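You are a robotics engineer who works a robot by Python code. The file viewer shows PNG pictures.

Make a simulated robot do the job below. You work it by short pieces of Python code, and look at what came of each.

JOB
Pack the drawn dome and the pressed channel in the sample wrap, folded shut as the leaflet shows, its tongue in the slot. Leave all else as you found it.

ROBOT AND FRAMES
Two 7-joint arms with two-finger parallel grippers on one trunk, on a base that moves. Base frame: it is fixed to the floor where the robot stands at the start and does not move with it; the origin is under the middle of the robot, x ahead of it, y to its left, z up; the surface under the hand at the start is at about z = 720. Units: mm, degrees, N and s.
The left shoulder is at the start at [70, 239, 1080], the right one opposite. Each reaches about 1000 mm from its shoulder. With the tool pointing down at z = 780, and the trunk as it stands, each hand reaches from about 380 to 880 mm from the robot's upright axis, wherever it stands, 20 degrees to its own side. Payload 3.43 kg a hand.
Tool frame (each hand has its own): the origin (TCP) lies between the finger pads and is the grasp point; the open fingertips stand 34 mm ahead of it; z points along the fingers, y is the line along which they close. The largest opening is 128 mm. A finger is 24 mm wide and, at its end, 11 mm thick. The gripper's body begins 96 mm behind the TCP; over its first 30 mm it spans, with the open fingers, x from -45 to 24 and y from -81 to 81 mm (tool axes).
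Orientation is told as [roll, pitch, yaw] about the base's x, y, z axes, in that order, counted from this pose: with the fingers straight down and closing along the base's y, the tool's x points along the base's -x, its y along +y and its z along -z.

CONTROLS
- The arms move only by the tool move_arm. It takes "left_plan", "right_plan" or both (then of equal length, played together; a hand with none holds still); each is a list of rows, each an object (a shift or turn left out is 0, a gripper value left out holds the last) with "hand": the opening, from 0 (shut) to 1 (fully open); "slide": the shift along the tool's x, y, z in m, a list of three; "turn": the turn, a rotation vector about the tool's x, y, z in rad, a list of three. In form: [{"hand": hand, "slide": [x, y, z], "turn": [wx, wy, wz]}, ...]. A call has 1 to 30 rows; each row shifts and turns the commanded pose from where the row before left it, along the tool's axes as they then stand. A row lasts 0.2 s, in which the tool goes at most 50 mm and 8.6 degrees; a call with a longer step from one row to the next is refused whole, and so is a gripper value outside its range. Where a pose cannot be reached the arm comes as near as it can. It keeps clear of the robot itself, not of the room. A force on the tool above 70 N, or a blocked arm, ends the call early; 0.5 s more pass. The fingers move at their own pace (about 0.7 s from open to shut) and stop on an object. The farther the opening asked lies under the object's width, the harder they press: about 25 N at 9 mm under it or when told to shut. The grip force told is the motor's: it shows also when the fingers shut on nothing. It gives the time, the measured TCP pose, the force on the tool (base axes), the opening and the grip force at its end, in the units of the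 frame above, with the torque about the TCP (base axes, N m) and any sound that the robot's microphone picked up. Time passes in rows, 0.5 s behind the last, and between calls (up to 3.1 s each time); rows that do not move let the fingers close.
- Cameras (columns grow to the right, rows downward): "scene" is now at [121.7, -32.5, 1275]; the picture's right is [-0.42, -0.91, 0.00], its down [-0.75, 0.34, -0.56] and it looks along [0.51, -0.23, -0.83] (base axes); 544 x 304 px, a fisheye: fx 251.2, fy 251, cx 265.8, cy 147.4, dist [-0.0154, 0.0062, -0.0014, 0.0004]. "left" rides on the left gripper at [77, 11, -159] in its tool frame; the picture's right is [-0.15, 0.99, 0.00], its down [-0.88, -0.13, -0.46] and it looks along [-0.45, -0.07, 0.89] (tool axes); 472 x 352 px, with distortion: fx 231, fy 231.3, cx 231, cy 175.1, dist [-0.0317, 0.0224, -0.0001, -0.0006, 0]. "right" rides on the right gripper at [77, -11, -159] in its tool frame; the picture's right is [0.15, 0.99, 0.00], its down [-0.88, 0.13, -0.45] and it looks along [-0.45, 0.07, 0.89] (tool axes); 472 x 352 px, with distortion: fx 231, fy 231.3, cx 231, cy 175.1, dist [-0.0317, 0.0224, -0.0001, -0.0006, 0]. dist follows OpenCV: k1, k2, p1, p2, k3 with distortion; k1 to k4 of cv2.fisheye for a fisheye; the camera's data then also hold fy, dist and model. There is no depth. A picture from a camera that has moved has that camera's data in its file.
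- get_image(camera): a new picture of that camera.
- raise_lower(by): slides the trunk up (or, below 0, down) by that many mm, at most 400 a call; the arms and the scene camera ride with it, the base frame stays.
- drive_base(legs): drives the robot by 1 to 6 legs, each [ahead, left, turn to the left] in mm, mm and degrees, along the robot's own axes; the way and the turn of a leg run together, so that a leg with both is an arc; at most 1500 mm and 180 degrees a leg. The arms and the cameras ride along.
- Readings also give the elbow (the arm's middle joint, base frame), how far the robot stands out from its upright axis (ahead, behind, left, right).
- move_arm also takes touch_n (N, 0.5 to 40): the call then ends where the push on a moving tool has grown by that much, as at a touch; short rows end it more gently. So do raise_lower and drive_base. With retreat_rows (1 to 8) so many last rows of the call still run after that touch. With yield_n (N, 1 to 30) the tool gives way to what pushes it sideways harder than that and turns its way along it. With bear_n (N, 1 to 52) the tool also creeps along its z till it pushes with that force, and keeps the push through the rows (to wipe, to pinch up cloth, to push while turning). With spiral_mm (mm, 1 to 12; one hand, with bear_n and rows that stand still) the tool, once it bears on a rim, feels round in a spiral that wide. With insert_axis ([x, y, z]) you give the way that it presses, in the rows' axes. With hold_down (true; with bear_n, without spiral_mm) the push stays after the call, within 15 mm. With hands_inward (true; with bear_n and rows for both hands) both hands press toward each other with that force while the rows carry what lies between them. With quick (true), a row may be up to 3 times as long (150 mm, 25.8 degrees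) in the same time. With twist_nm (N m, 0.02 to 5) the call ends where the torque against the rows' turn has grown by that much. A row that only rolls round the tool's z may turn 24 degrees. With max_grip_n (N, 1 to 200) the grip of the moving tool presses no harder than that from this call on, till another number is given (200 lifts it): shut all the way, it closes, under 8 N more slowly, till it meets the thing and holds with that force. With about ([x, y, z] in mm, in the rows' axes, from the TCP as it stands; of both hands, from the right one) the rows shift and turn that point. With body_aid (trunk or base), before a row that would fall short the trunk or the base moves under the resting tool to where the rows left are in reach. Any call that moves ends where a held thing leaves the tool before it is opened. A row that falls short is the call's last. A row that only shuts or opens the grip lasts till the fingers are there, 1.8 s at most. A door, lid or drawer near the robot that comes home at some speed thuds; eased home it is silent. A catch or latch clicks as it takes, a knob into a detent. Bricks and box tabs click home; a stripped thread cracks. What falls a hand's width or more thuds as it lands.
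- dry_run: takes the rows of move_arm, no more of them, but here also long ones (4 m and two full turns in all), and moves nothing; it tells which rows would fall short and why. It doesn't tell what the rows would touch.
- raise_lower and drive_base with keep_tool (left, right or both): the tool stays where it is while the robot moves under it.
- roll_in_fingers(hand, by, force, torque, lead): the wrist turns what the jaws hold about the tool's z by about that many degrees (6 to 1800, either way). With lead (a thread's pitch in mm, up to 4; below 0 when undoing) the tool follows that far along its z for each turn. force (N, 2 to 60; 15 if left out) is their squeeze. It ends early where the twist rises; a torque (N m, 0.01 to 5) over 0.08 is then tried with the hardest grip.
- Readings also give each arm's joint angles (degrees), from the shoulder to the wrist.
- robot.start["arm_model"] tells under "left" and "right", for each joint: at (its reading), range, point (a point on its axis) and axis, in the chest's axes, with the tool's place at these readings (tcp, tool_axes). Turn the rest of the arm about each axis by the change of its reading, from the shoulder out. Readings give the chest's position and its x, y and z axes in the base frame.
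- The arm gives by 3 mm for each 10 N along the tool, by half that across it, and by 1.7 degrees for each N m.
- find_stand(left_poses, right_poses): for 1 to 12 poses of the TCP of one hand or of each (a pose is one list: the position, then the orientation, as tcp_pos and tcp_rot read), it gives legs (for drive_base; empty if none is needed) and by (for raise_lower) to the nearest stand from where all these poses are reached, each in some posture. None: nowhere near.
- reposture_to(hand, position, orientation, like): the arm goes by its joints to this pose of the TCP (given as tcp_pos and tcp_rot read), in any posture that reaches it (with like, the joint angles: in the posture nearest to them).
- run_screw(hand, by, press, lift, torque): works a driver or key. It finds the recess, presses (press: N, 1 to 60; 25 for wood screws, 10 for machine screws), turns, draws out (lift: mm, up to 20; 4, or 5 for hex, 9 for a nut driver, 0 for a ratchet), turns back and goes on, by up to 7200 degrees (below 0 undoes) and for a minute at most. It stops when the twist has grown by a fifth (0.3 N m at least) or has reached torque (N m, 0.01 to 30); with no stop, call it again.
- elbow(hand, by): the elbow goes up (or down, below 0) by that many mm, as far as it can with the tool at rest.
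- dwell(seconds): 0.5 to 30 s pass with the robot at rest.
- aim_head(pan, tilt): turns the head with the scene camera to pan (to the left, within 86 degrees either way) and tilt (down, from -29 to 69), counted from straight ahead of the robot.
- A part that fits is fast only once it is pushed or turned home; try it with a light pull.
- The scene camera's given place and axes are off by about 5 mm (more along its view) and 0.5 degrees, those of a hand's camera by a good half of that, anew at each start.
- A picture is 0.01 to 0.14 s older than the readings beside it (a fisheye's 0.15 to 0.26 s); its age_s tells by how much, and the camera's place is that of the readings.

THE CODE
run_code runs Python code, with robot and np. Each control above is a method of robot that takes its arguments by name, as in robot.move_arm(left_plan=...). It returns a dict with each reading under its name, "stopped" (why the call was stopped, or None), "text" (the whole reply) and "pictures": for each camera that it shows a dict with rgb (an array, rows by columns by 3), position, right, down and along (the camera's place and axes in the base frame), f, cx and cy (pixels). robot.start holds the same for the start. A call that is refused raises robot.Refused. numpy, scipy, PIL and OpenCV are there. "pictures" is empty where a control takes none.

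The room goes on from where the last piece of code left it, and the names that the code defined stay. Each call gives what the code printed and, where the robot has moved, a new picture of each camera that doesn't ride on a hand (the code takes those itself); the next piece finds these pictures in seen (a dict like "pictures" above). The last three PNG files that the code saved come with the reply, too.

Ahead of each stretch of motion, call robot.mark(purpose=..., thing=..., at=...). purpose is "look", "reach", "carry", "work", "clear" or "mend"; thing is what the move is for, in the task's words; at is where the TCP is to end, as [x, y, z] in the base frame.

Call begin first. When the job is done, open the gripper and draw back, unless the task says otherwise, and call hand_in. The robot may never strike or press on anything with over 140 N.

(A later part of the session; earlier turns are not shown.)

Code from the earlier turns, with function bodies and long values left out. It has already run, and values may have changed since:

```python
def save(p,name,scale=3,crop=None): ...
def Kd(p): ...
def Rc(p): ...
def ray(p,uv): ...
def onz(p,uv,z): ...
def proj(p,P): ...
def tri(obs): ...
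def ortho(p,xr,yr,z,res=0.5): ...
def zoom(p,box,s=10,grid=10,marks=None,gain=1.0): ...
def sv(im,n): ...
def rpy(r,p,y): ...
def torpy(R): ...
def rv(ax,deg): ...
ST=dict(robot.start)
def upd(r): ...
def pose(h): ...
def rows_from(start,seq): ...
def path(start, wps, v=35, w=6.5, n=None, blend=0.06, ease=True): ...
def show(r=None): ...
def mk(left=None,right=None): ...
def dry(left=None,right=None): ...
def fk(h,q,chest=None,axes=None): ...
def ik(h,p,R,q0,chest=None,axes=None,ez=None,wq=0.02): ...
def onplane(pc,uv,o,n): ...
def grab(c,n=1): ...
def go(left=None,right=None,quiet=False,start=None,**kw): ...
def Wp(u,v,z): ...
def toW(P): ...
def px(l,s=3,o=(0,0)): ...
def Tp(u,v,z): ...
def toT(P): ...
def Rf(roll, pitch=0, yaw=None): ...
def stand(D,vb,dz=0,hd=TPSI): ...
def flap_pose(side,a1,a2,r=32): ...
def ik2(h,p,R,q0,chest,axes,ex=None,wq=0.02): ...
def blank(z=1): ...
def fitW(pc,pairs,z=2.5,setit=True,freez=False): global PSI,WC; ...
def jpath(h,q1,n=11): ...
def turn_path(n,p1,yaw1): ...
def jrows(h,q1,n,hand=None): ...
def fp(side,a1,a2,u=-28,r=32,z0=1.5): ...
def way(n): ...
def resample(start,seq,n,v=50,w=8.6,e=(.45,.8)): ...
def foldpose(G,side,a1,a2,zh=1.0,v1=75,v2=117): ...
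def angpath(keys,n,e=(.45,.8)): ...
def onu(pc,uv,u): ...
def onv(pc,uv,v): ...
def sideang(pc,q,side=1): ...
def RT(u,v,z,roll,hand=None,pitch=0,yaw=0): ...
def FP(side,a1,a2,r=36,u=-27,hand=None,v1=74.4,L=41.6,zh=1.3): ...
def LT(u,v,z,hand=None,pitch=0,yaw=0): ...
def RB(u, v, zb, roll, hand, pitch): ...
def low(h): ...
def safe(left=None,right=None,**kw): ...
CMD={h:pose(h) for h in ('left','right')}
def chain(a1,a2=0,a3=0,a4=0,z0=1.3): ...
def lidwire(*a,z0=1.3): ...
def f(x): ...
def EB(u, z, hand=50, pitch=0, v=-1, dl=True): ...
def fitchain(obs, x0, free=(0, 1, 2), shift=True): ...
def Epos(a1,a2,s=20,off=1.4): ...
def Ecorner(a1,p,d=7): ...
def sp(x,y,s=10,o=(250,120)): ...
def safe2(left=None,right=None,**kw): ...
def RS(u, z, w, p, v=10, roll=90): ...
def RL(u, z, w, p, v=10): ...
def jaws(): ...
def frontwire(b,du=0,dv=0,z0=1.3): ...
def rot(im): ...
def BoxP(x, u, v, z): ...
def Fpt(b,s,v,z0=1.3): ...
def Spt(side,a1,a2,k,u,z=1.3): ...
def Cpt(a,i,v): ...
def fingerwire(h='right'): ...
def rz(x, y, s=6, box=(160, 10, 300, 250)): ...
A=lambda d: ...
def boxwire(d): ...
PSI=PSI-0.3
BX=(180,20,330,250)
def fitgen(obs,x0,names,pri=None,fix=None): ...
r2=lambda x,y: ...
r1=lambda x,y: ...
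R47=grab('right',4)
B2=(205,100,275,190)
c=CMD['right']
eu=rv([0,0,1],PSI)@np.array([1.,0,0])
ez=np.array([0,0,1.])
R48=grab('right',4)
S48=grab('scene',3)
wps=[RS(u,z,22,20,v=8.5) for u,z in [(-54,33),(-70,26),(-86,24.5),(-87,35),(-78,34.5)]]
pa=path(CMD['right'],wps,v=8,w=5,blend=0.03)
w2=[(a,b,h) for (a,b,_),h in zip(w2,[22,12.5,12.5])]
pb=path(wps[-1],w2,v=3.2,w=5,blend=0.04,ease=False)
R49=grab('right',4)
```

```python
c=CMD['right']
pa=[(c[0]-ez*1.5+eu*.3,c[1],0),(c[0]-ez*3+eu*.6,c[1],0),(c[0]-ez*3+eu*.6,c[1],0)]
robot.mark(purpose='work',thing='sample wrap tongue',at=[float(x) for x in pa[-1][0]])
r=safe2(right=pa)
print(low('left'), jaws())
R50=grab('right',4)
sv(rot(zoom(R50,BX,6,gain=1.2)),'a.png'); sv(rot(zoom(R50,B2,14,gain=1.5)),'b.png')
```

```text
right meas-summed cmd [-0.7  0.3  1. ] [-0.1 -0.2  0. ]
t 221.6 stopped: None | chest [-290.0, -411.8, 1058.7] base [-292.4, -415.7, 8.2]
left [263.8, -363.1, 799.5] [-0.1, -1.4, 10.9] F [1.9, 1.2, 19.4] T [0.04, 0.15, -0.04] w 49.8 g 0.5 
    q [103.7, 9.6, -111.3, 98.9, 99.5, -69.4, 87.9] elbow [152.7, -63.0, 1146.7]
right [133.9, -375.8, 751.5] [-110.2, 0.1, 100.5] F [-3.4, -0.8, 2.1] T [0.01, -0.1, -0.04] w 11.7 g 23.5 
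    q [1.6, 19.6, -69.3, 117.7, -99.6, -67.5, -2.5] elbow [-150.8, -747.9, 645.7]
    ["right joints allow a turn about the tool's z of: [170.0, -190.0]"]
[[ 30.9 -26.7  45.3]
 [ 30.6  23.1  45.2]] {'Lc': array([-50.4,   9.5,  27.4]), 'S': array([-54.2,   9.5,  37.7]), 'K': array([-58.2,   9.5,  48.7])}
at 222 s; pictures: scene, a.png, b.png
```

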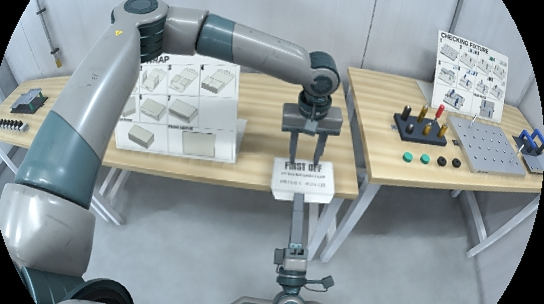

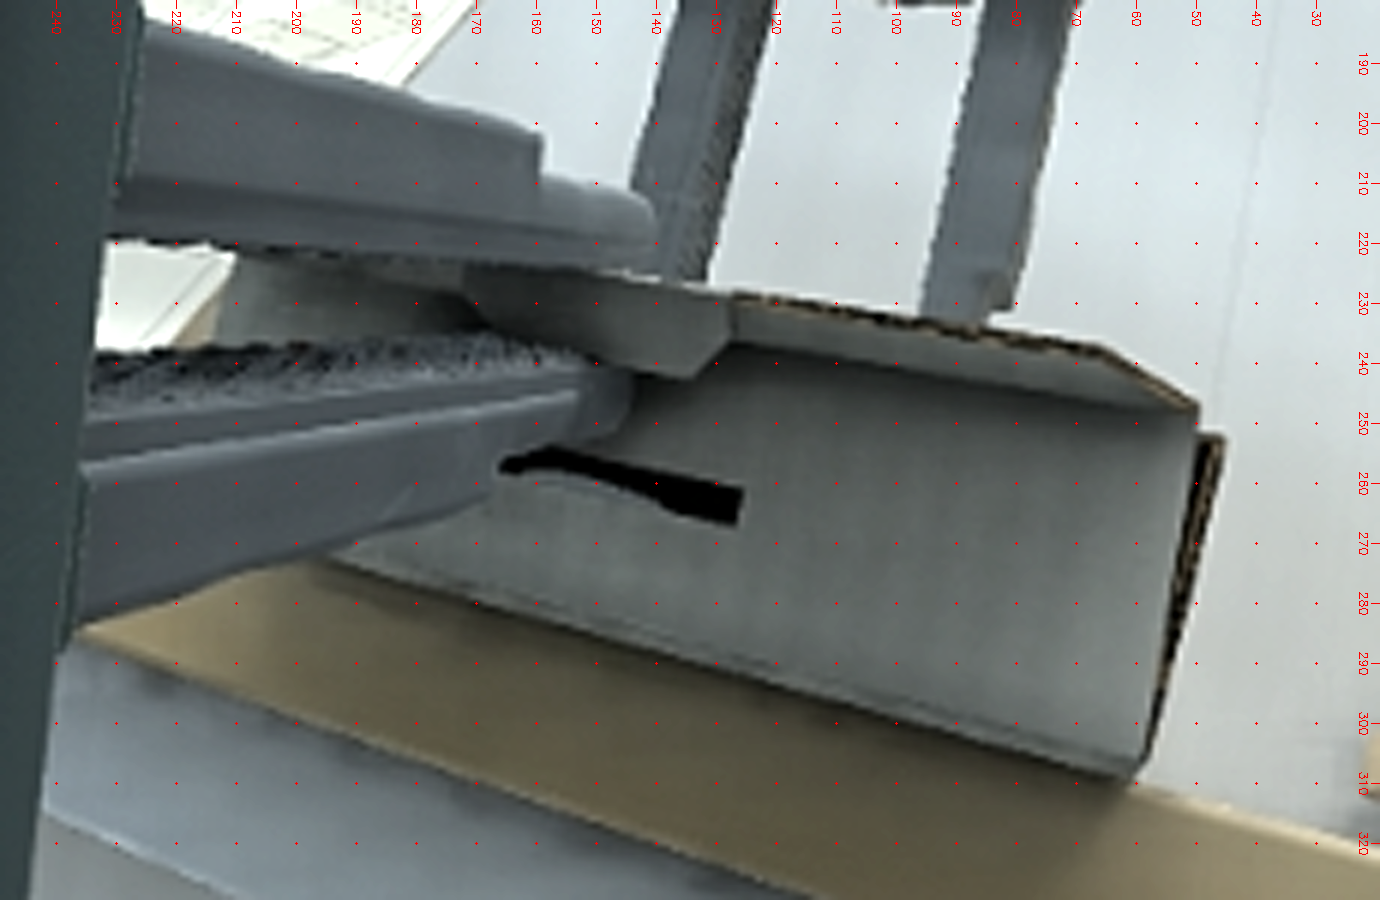

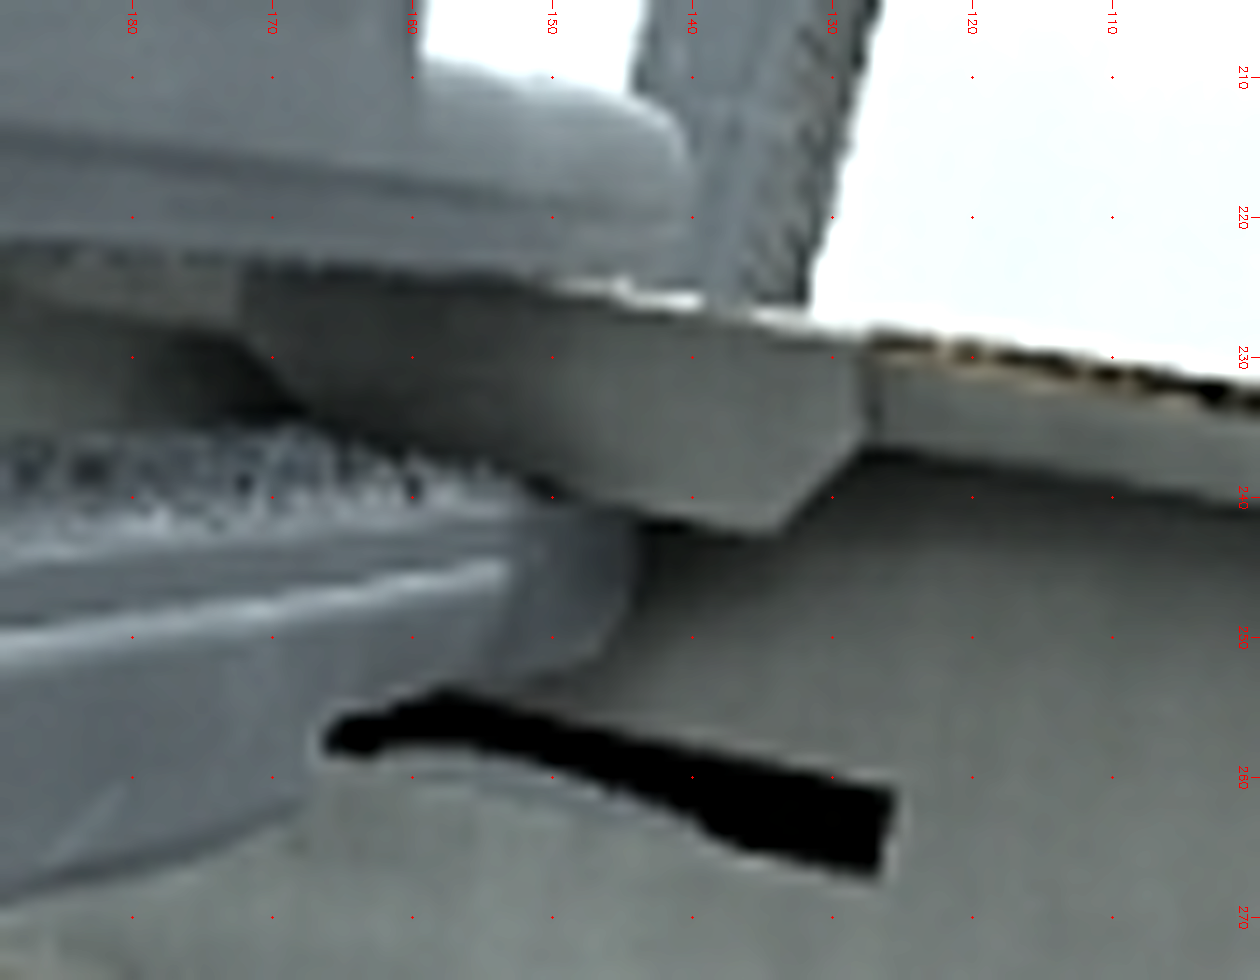

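```python
c=CMD['right']
pa=[(c[0]-ez*k*1.5+eu*.15*k,c[1],None) for k in (1,2,3)]
robot.mark(purpose='work',thing='sample wrap lid flap',at=[float(x) for x in pa[-1][0]])
r=safe2(right=pa,touch_n=7)
print(low('left'), jaws())
R51=grab('right',4)
sv(rot(zoom(R51,BX,6,gain=1.2)),'a.png'); sv(rot(zoom(R51,B2,14,gain=1.5)),'b.png')
```

```text
right meas-summed cmd [-1.3 -0.3  1.7] [-0.  -0.3  0. ]
t 222.6 stopped: None | chest [-290.3, -411.9, 1058.8] base [-292.4, -415.7, 8.2]
left [263.9, -363.1, 799.5] [-0.1, -1.4, 10.9] F [2.3, 1.5, 18.5] T [0.06, 0.09, -0.09] w 49.8 g 0.0 
    q [103.6, 9.6, -111.4, 98.8, 99.4, -69.4, 87.9] elbow [152.7, -63.0, 1146.7]
right [133.7, -376.4, 747.7] [-110.3, 0.1, 100.5] F [-6.3, -2.7, 3.9] T [0.05, -0.14, -0.05] w 11.8 g 23.5 
    q [1.6, 19.5, -69.3, 116.9, -100.0, -67.6, -1.7] elbow [-150.8, -747.9, 645.7]
    ["right joints allow a turn about the tool's z of: [170.0, -200.0]"]
[[ 31.  -26.7  45.3]
 [ 30.7  23.1  45.2]] {'Lc': array([-50.7,   8.9,  23.6]), 'S': array([-54.5,   8.9,  34. ]), 'K': array([-58.6,   9. ,  45. ])}
at 223 s; pictures: scene, a.png, b.png
```

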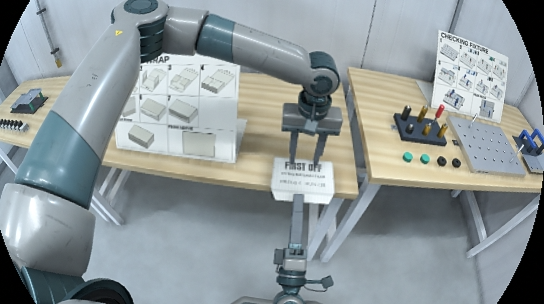

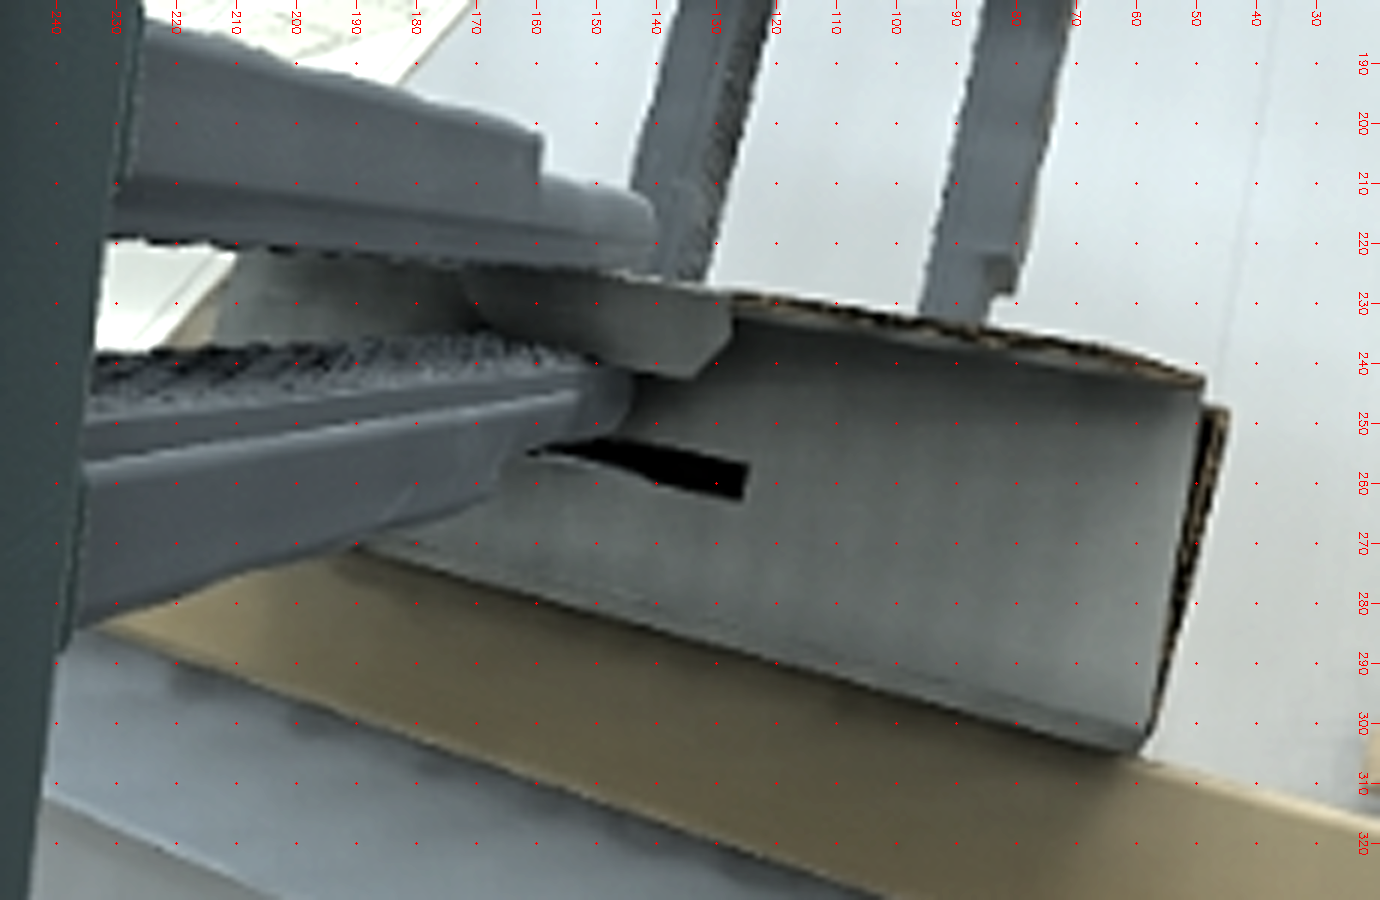

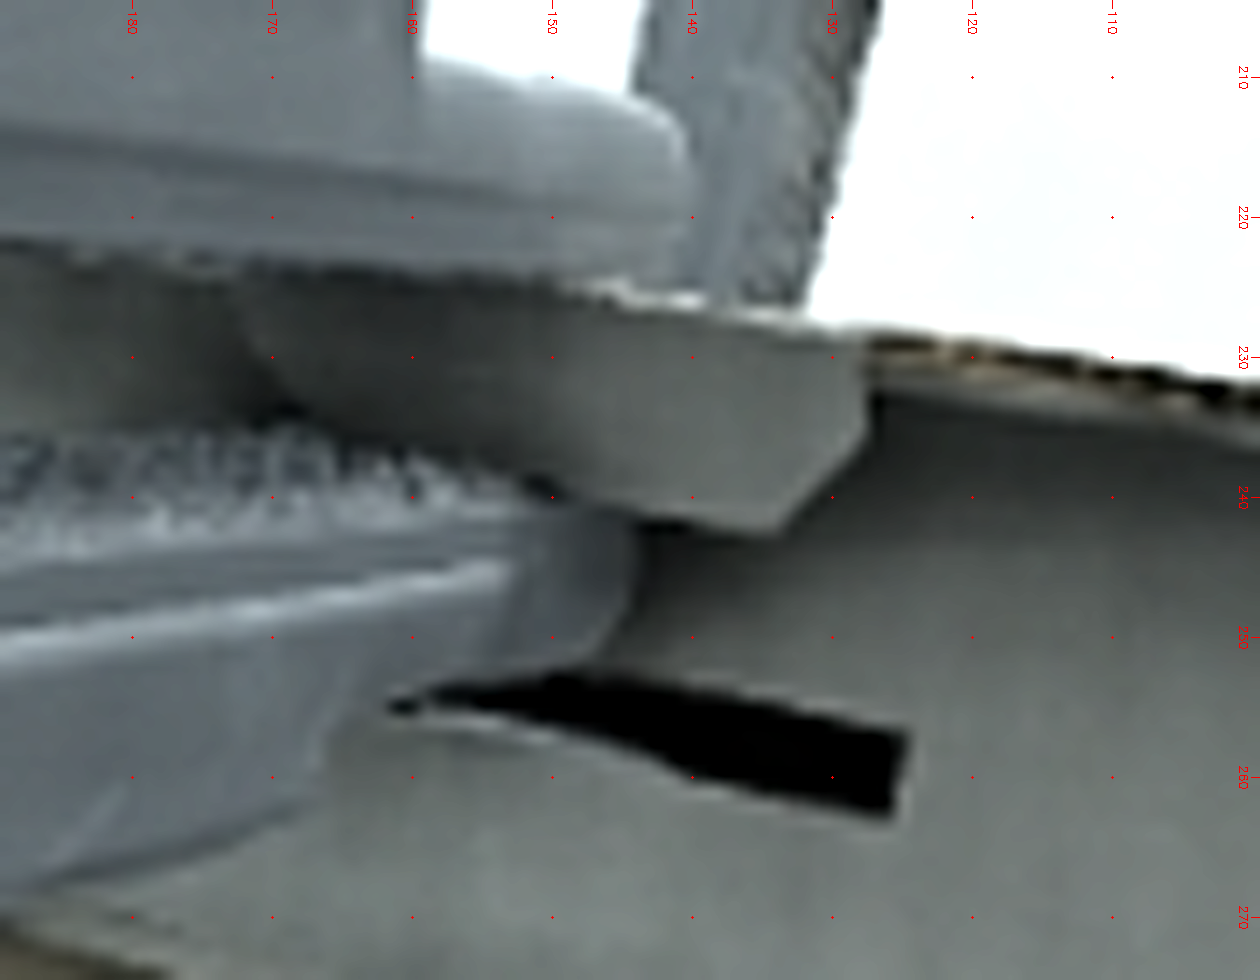

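```python
w0=[RS(-56,29,21,20,v=10),RS(-55.3,27.5,21,20,v=14)]
wps=[RS(u,z,21,20,v=14) for u,z in [(-55,22),(-56,17),(-56.5,12),(-55.5,7)]]
robot.mark(purpose='work',thing='sample wrap lid flap',at=[float(x) for x in wps[-1][0]])
pa=w0+path(w0[-1],wps,v=3,w=5,blend=0.04,ease=False)
r=safe2(right=pa,touch_n=12)
print(low('left'), jaws())
R52=grab('right',4); BX=(160,20,310,250); B2=(195,100,265,190); S52=grab('scene',3)
sv(rot(zoom(R52,BX,6,gain=1.2)),'a.png'); sv(rot(zoom(R52,B2,14,gain=1.5)),'b.png'); sv(zoom(S52,(250,130,360,230),10),'c.png')
```

```text
right meas-summed cmd [0. 0. 0.] [0. 0. 0.]
t 224.4 stopped: stopped in row 6 (right hand): the force on the tool changed by as much as was asked; the commanded pose now lies on the row's line, as far along as the tool got | chest [-289.9, -411.5, 1059.0] base [-292.5, -415.6, 8.2]
left [263.7, -362.6, 799.5] [0.0, -1.4, 10.4] F [1.4, 3.3, 19.2] T [0.07, 0.17, -0.34] w 49.8 g 0.0 
    q [103.7, 9.7, -111.3, 98.9, 99.6, -69.5, 87.3] elbow [147.8, -64.1, 1148.6]
right [132.9, -373.5, 745.5] [-110.4, 0.0, 99.7] F [0.3, -5.2, 0.2] T [-0.03, -0.01, -0.2] w 21.3 g 1.6 
    q [1.2, 18.6, -69.1, 116.2, -100.7, -68.2, -2.0] elbow [-151.0, -744.6, 644.6]
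    ["right joints allow a turn about the tool's z of: [170.0, -190.0]", "stopped in row 6 (right hand): the force on the tool changed by as much as was asked; the commanded pose now lies on the row's line, as far along as the tool got"]
[[ 30.7 -26.   45.2]
 [ 30.8  23.8  45.2]] {'Lc': array([-49.3,  11.4,  17.1]), 'S': array([-53.1,  11.4,  27.4]), 'K': array([-60.5,  11.5,  47.3])}
at 224 s; pictures: scene, a.png, b.png, c.png
```

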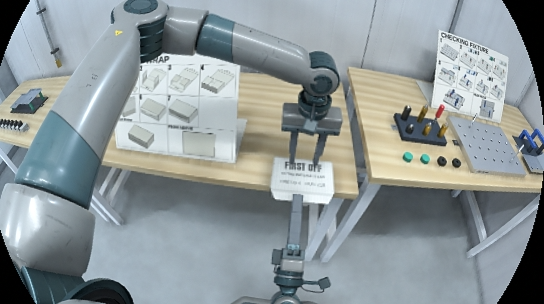

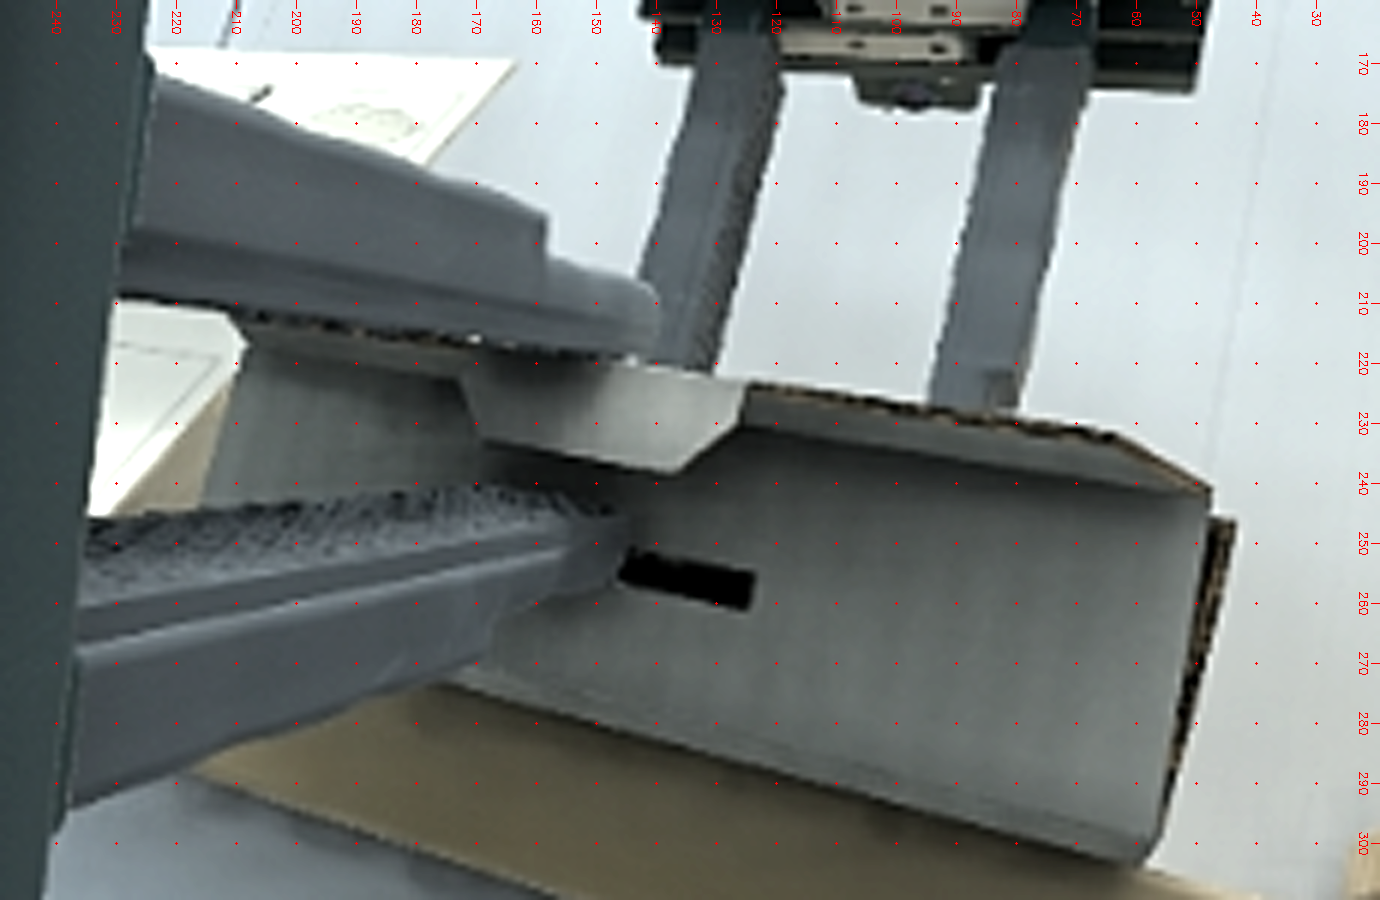

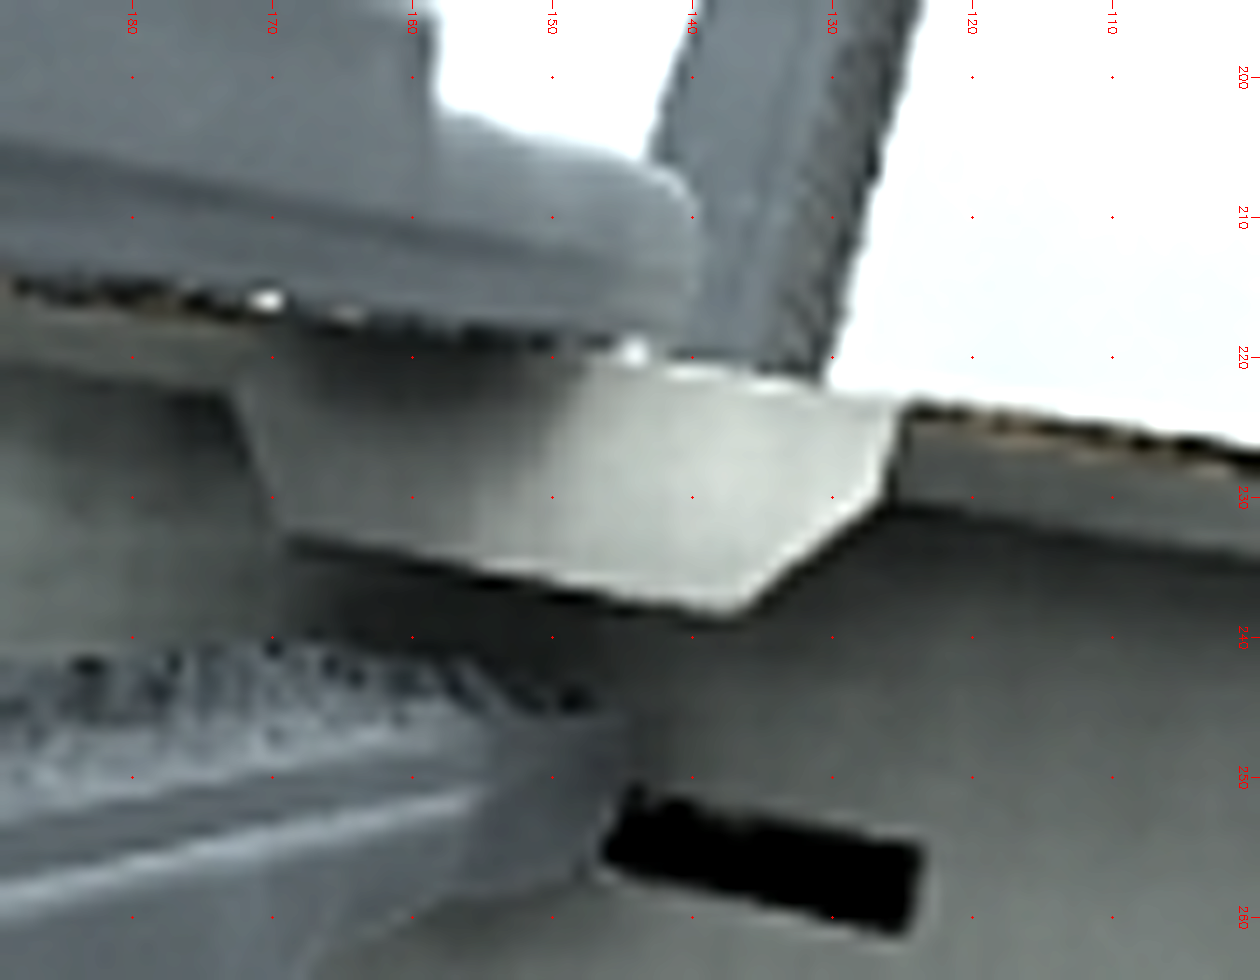

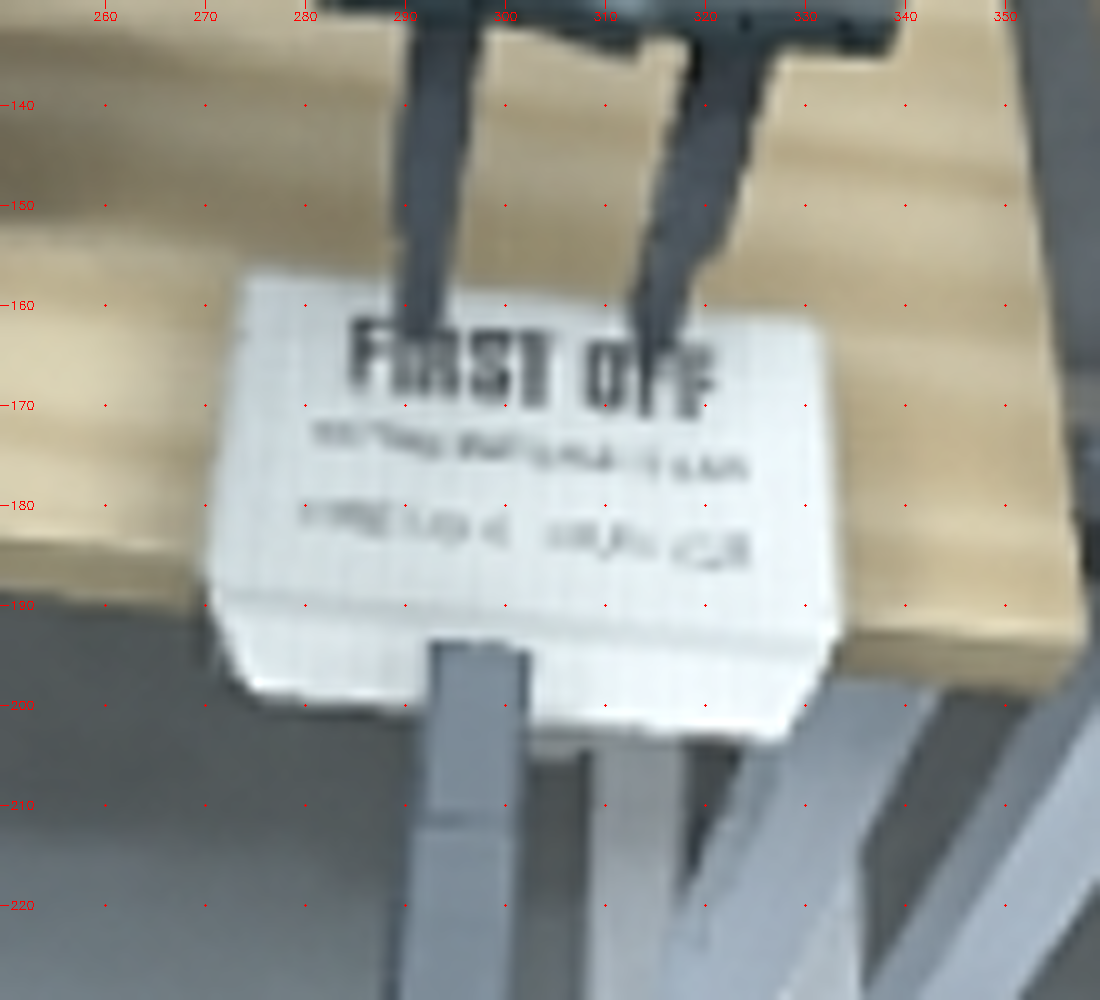

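```python
CMD['right']=RS(-55.2,27.4,21,20,v=14)[:2]
w0=[RS(-55.5,29,21,20,v=10),RS(-55.8,37,21,20,v=10),RS(-55.8,37,21,20,v=18),RS(-55.3,34,21,20,v=18)]
robot.mark(purpose='mend',thing='sample wrap front wall',at=[float(x) for x in w0[-1][0]])
r=safe2(right=path(CMD['right'],w0,v=3.5,w=5,blend=0.02,ease=False),quiet=True); print(jaws(),ST['right_force'],ST['left_force'],ST['stopped'],pose('right')[0]-CMD['right'][0])
if np.linalg.norm(ST['right_force'])<5 and jaws()['S'][1]>14:
    wps=[RS(u,z,21,20,v=17.5) for u,z in [(-54.7,28),(-54.7,22),(-56,17),(-57,12),(-56.5,7)]]
    robot.mark(purpose='work',thing='sample wrap lid flap',at=[float(x) for x in wps[-1][0]])
    r=safe2(right=path(CMD['right'],wps,v=3,w=5,blend=0.04,ease=False),touch_n=11)
print(low('left'), jaws())
R53=grab('right',4); S53=grab('scene',3)
sv(rot(zoom(R53,BX,6,gain=1.2)),'a.png'); sv(rot(zoom(R53,B2,14,gain=1.3)),'b.png'); sv(zoom(S53,(250,130,360,230),10),'c.png')
```

```text
{'Lc': array([-51.7,  19.2,  22.9]), 'S': array([-55.4,  19.3,  33.2]), 'K': array([-62.4,  19.4,  52.2])} [-0.7, -0.8, 0.4] [1.2, 1.2, 19.5] None [-0.3  1.4 -1.1]
right meas-summed cmd [0. 0. 0.] [0. 0. 0.]
t 228.2 stopped: stopped in row 8 (right hand): the force on the tool changed by as much as was asked; the commanded pose now lies on the row's line, as far along as the tool got | chest [-290.2, -411.1, 1059.1] base [-292.4, -415.7, 8.2]
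left [263.4, -362.6, 799.6] [-0.1, -1.4, 10.7] F [-0.2, 1.4, 18.6] T [0.08, 0.16, -0.11] w 49.8 g 0.1 
    q [103.7, 9.6, -111.3, 98.9, 99.6, -69.5, 87.7] elbow [147.8, -64.1, 1148.6]
right [131.3, -367.8, 739.9] [-110.4, 0.2, 100.3] F [-2.0, -0.2, 2.8] T [0.03, -0.08, -0.02] w 21.7 g 1.3 
    q [1.1, 18.2, -69.3, 115.1, -101.3, -67.6, -0.9] elbow [-153.1, -738.8, 642.5]
    ["right joints allow a turn about the tool's z of: [170.0, -190.0]", "stopped in row 8 (right hand): the force on the tool changed by as much as was asked; the commanded pose now lies on the row's line, as far along as the tool got"]
[[ 30.6 -26.1  45.4]
 [ 30.4  23.7  45.3]] {'Lc': array([-49.7,  17.7,  11.3]), 'S': array([-53.6,  17.7,  21.6]), 'K': array([-61.1,  17.8,  41.9])}
at 228 s; pictures: scene, a.png, b.png, c.png
```

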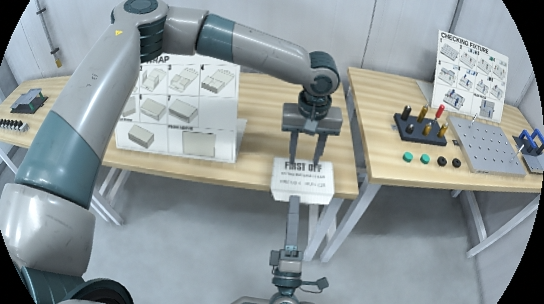

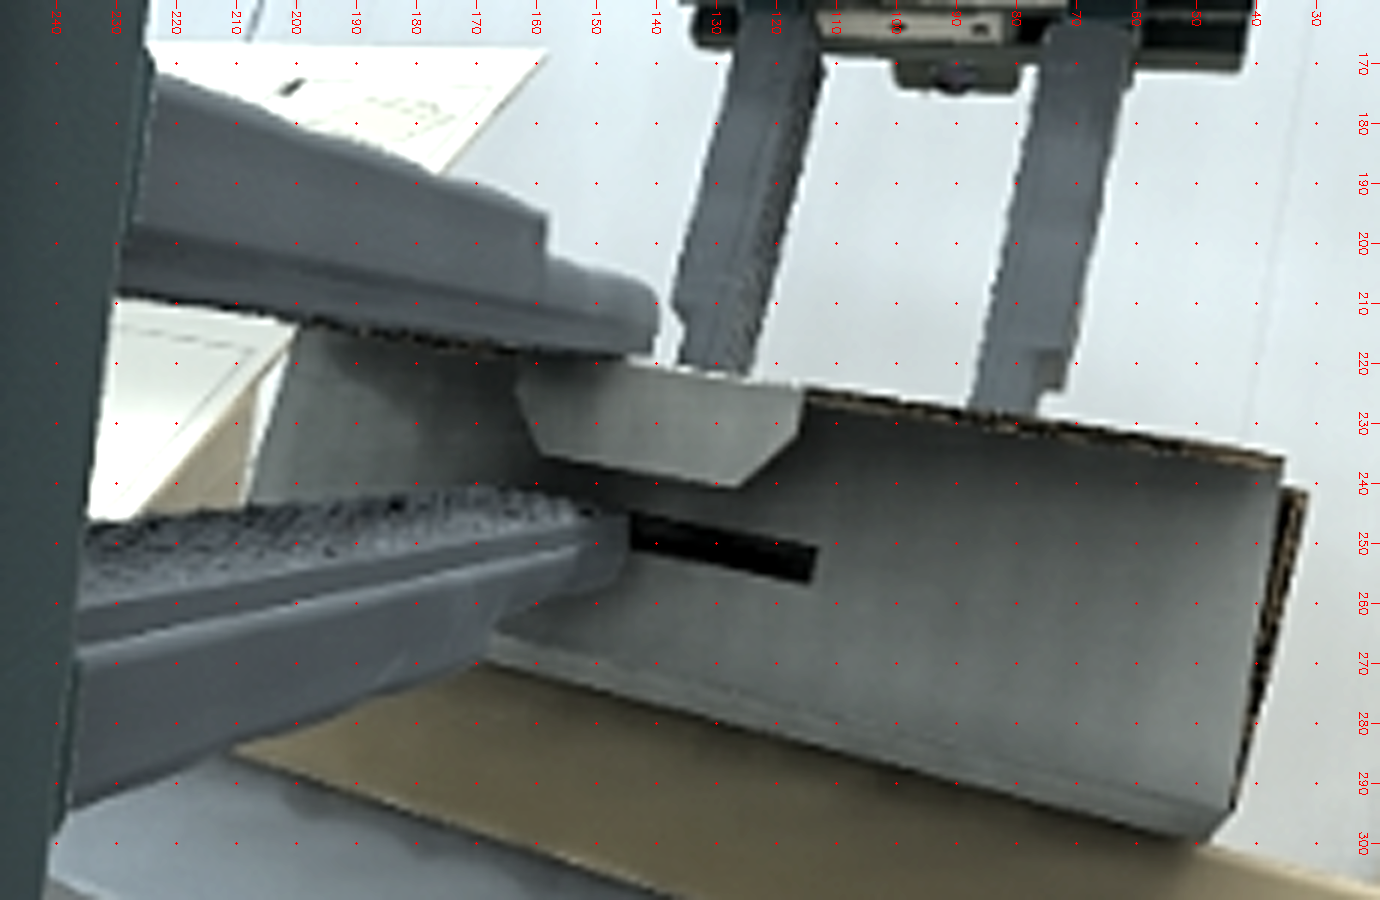

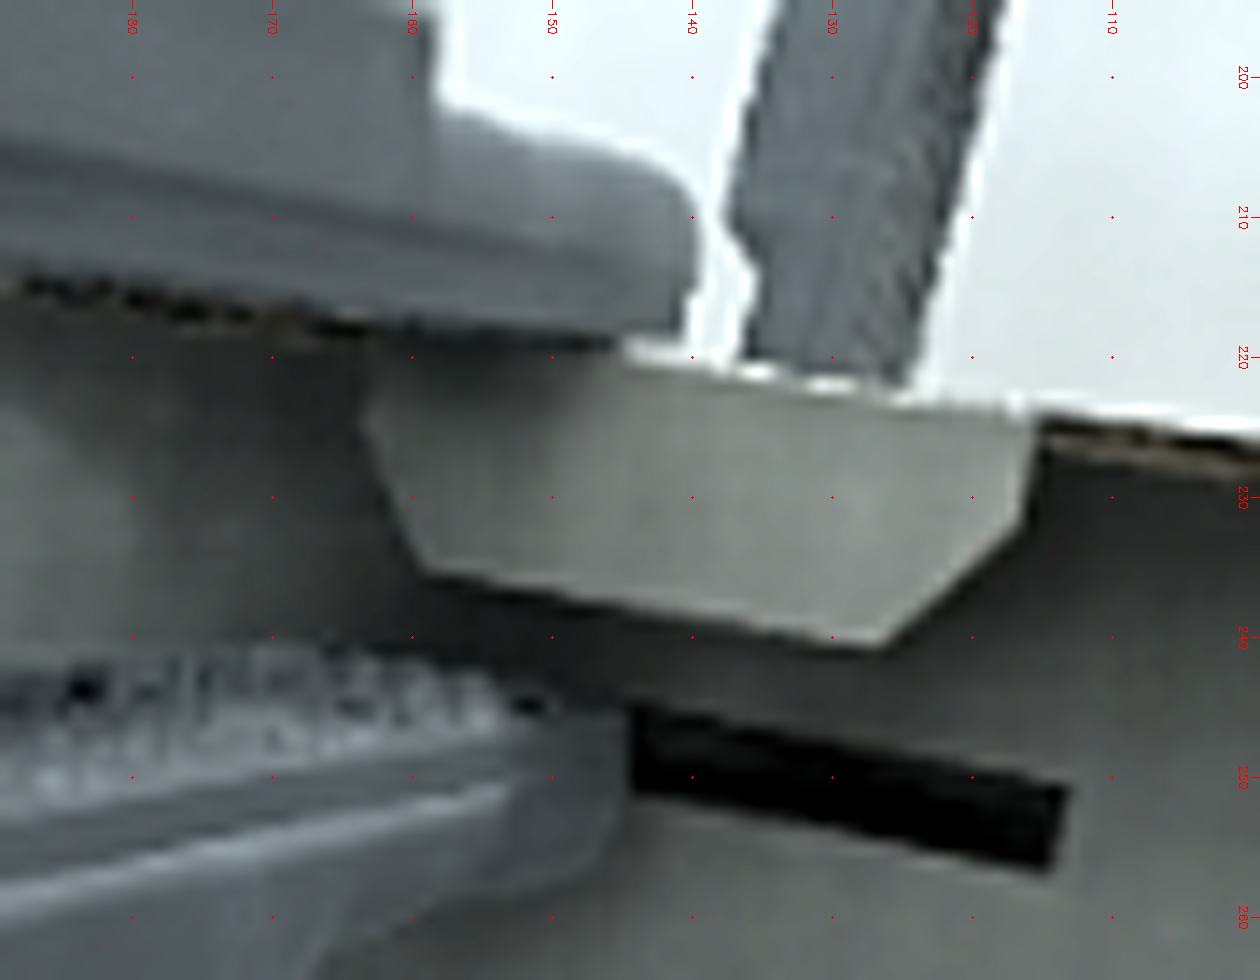

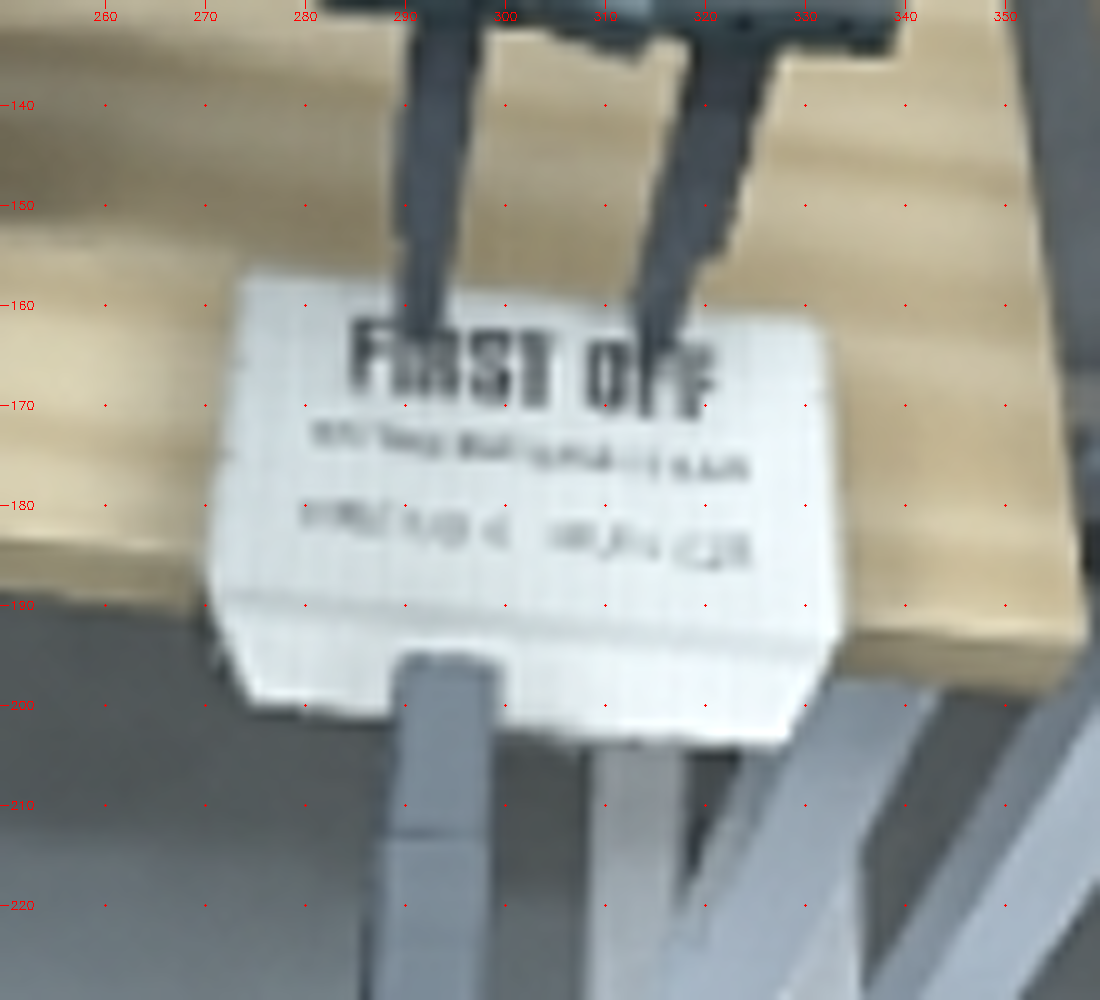

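```python
CMD['right']=RS(-54.7,21.3,21,20,v=17.5)[:2]
def RK(u,z,w,p,v=17):
    a=np.radians(p); return RS(u+w*np.sin(a),z-w*np.cos(a),w,p,v)
def Karc(th,r):
    a=np.radians(th); return np.array([-52.6-r*np.cos(a)-.7*np.sin(a),45.5-r*np.sin(a)+.7*np.cos(a)])
wps=[RK(*Karc(th,r_),21,20,v) for th,r_,v in [(24,19,17),(36,20,16.5),(48,20,16),(60,20,15.5)]]
robot.mark(purpose='work',thing='sample wrap lid flap',at=[float(x) for x in wps[-1][0]])
r=safe2(right=path(CMD['right'],wps,v=2.5,w=5,blend=0.03,ease=False),touch_n=12)
print(low('left'), jaws())
R54=grab('right',4); S54=grab('scene',3)
sv(rot(zoom(R54,BX,6,gain=1.0)),'a.png'); sv(rot(zoom(R54,B2,14,gain=1.2)),'b.png'); sv(zoom(S54,(250,130,360,230),10),'c.png')
```

```text
right meas-summed cmd [-0.7  1.7  1.7] [-0.1 -0.7  0. ]
t 230.4 stopped: None | chest [-290.8, -410.5, 1058.6] base [-292.5, -415.6, 8.2]
left [263.1, -362.8, 799.6] [-0.1, -1.4, 10.8] F [1.1, 0.5, 19.1] T [0.07, 0.1, -0.01] w 49.8 g 0.1 
    q [103.6, 9.6, -111.3, 98.8, 99.6, -69.4, 87.9] elbow [152.7, -61.1, 1146.4]
right [128.7, -368.8, 728.7] [-110.7, 0.2, 100.5] F [-2.9, 2.5, 6.5] T [-0.04, -0.22, 0.04] w 22.1 g 3.5 
    q [0.9, 18.6, -69.5, 113.1, -102.8, -68.2, 1.7] elbow [-153.4, -740.7, 643.3]
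    ["right joints allow a turn about the tool's z of: [170.0, -200.0]"]
[[ 30.3 -26.3  45.4]
 [ 30.   23.5  45.3]] {'Lc': array([-52.4,  17.3,   0.1]), 'S': array([-56.2,  17.3,  10.4]), 'K': array([-64.1,  17.4,  31.1])}
at 230 s; pictures: scene, a.png, b.png, c.png
```

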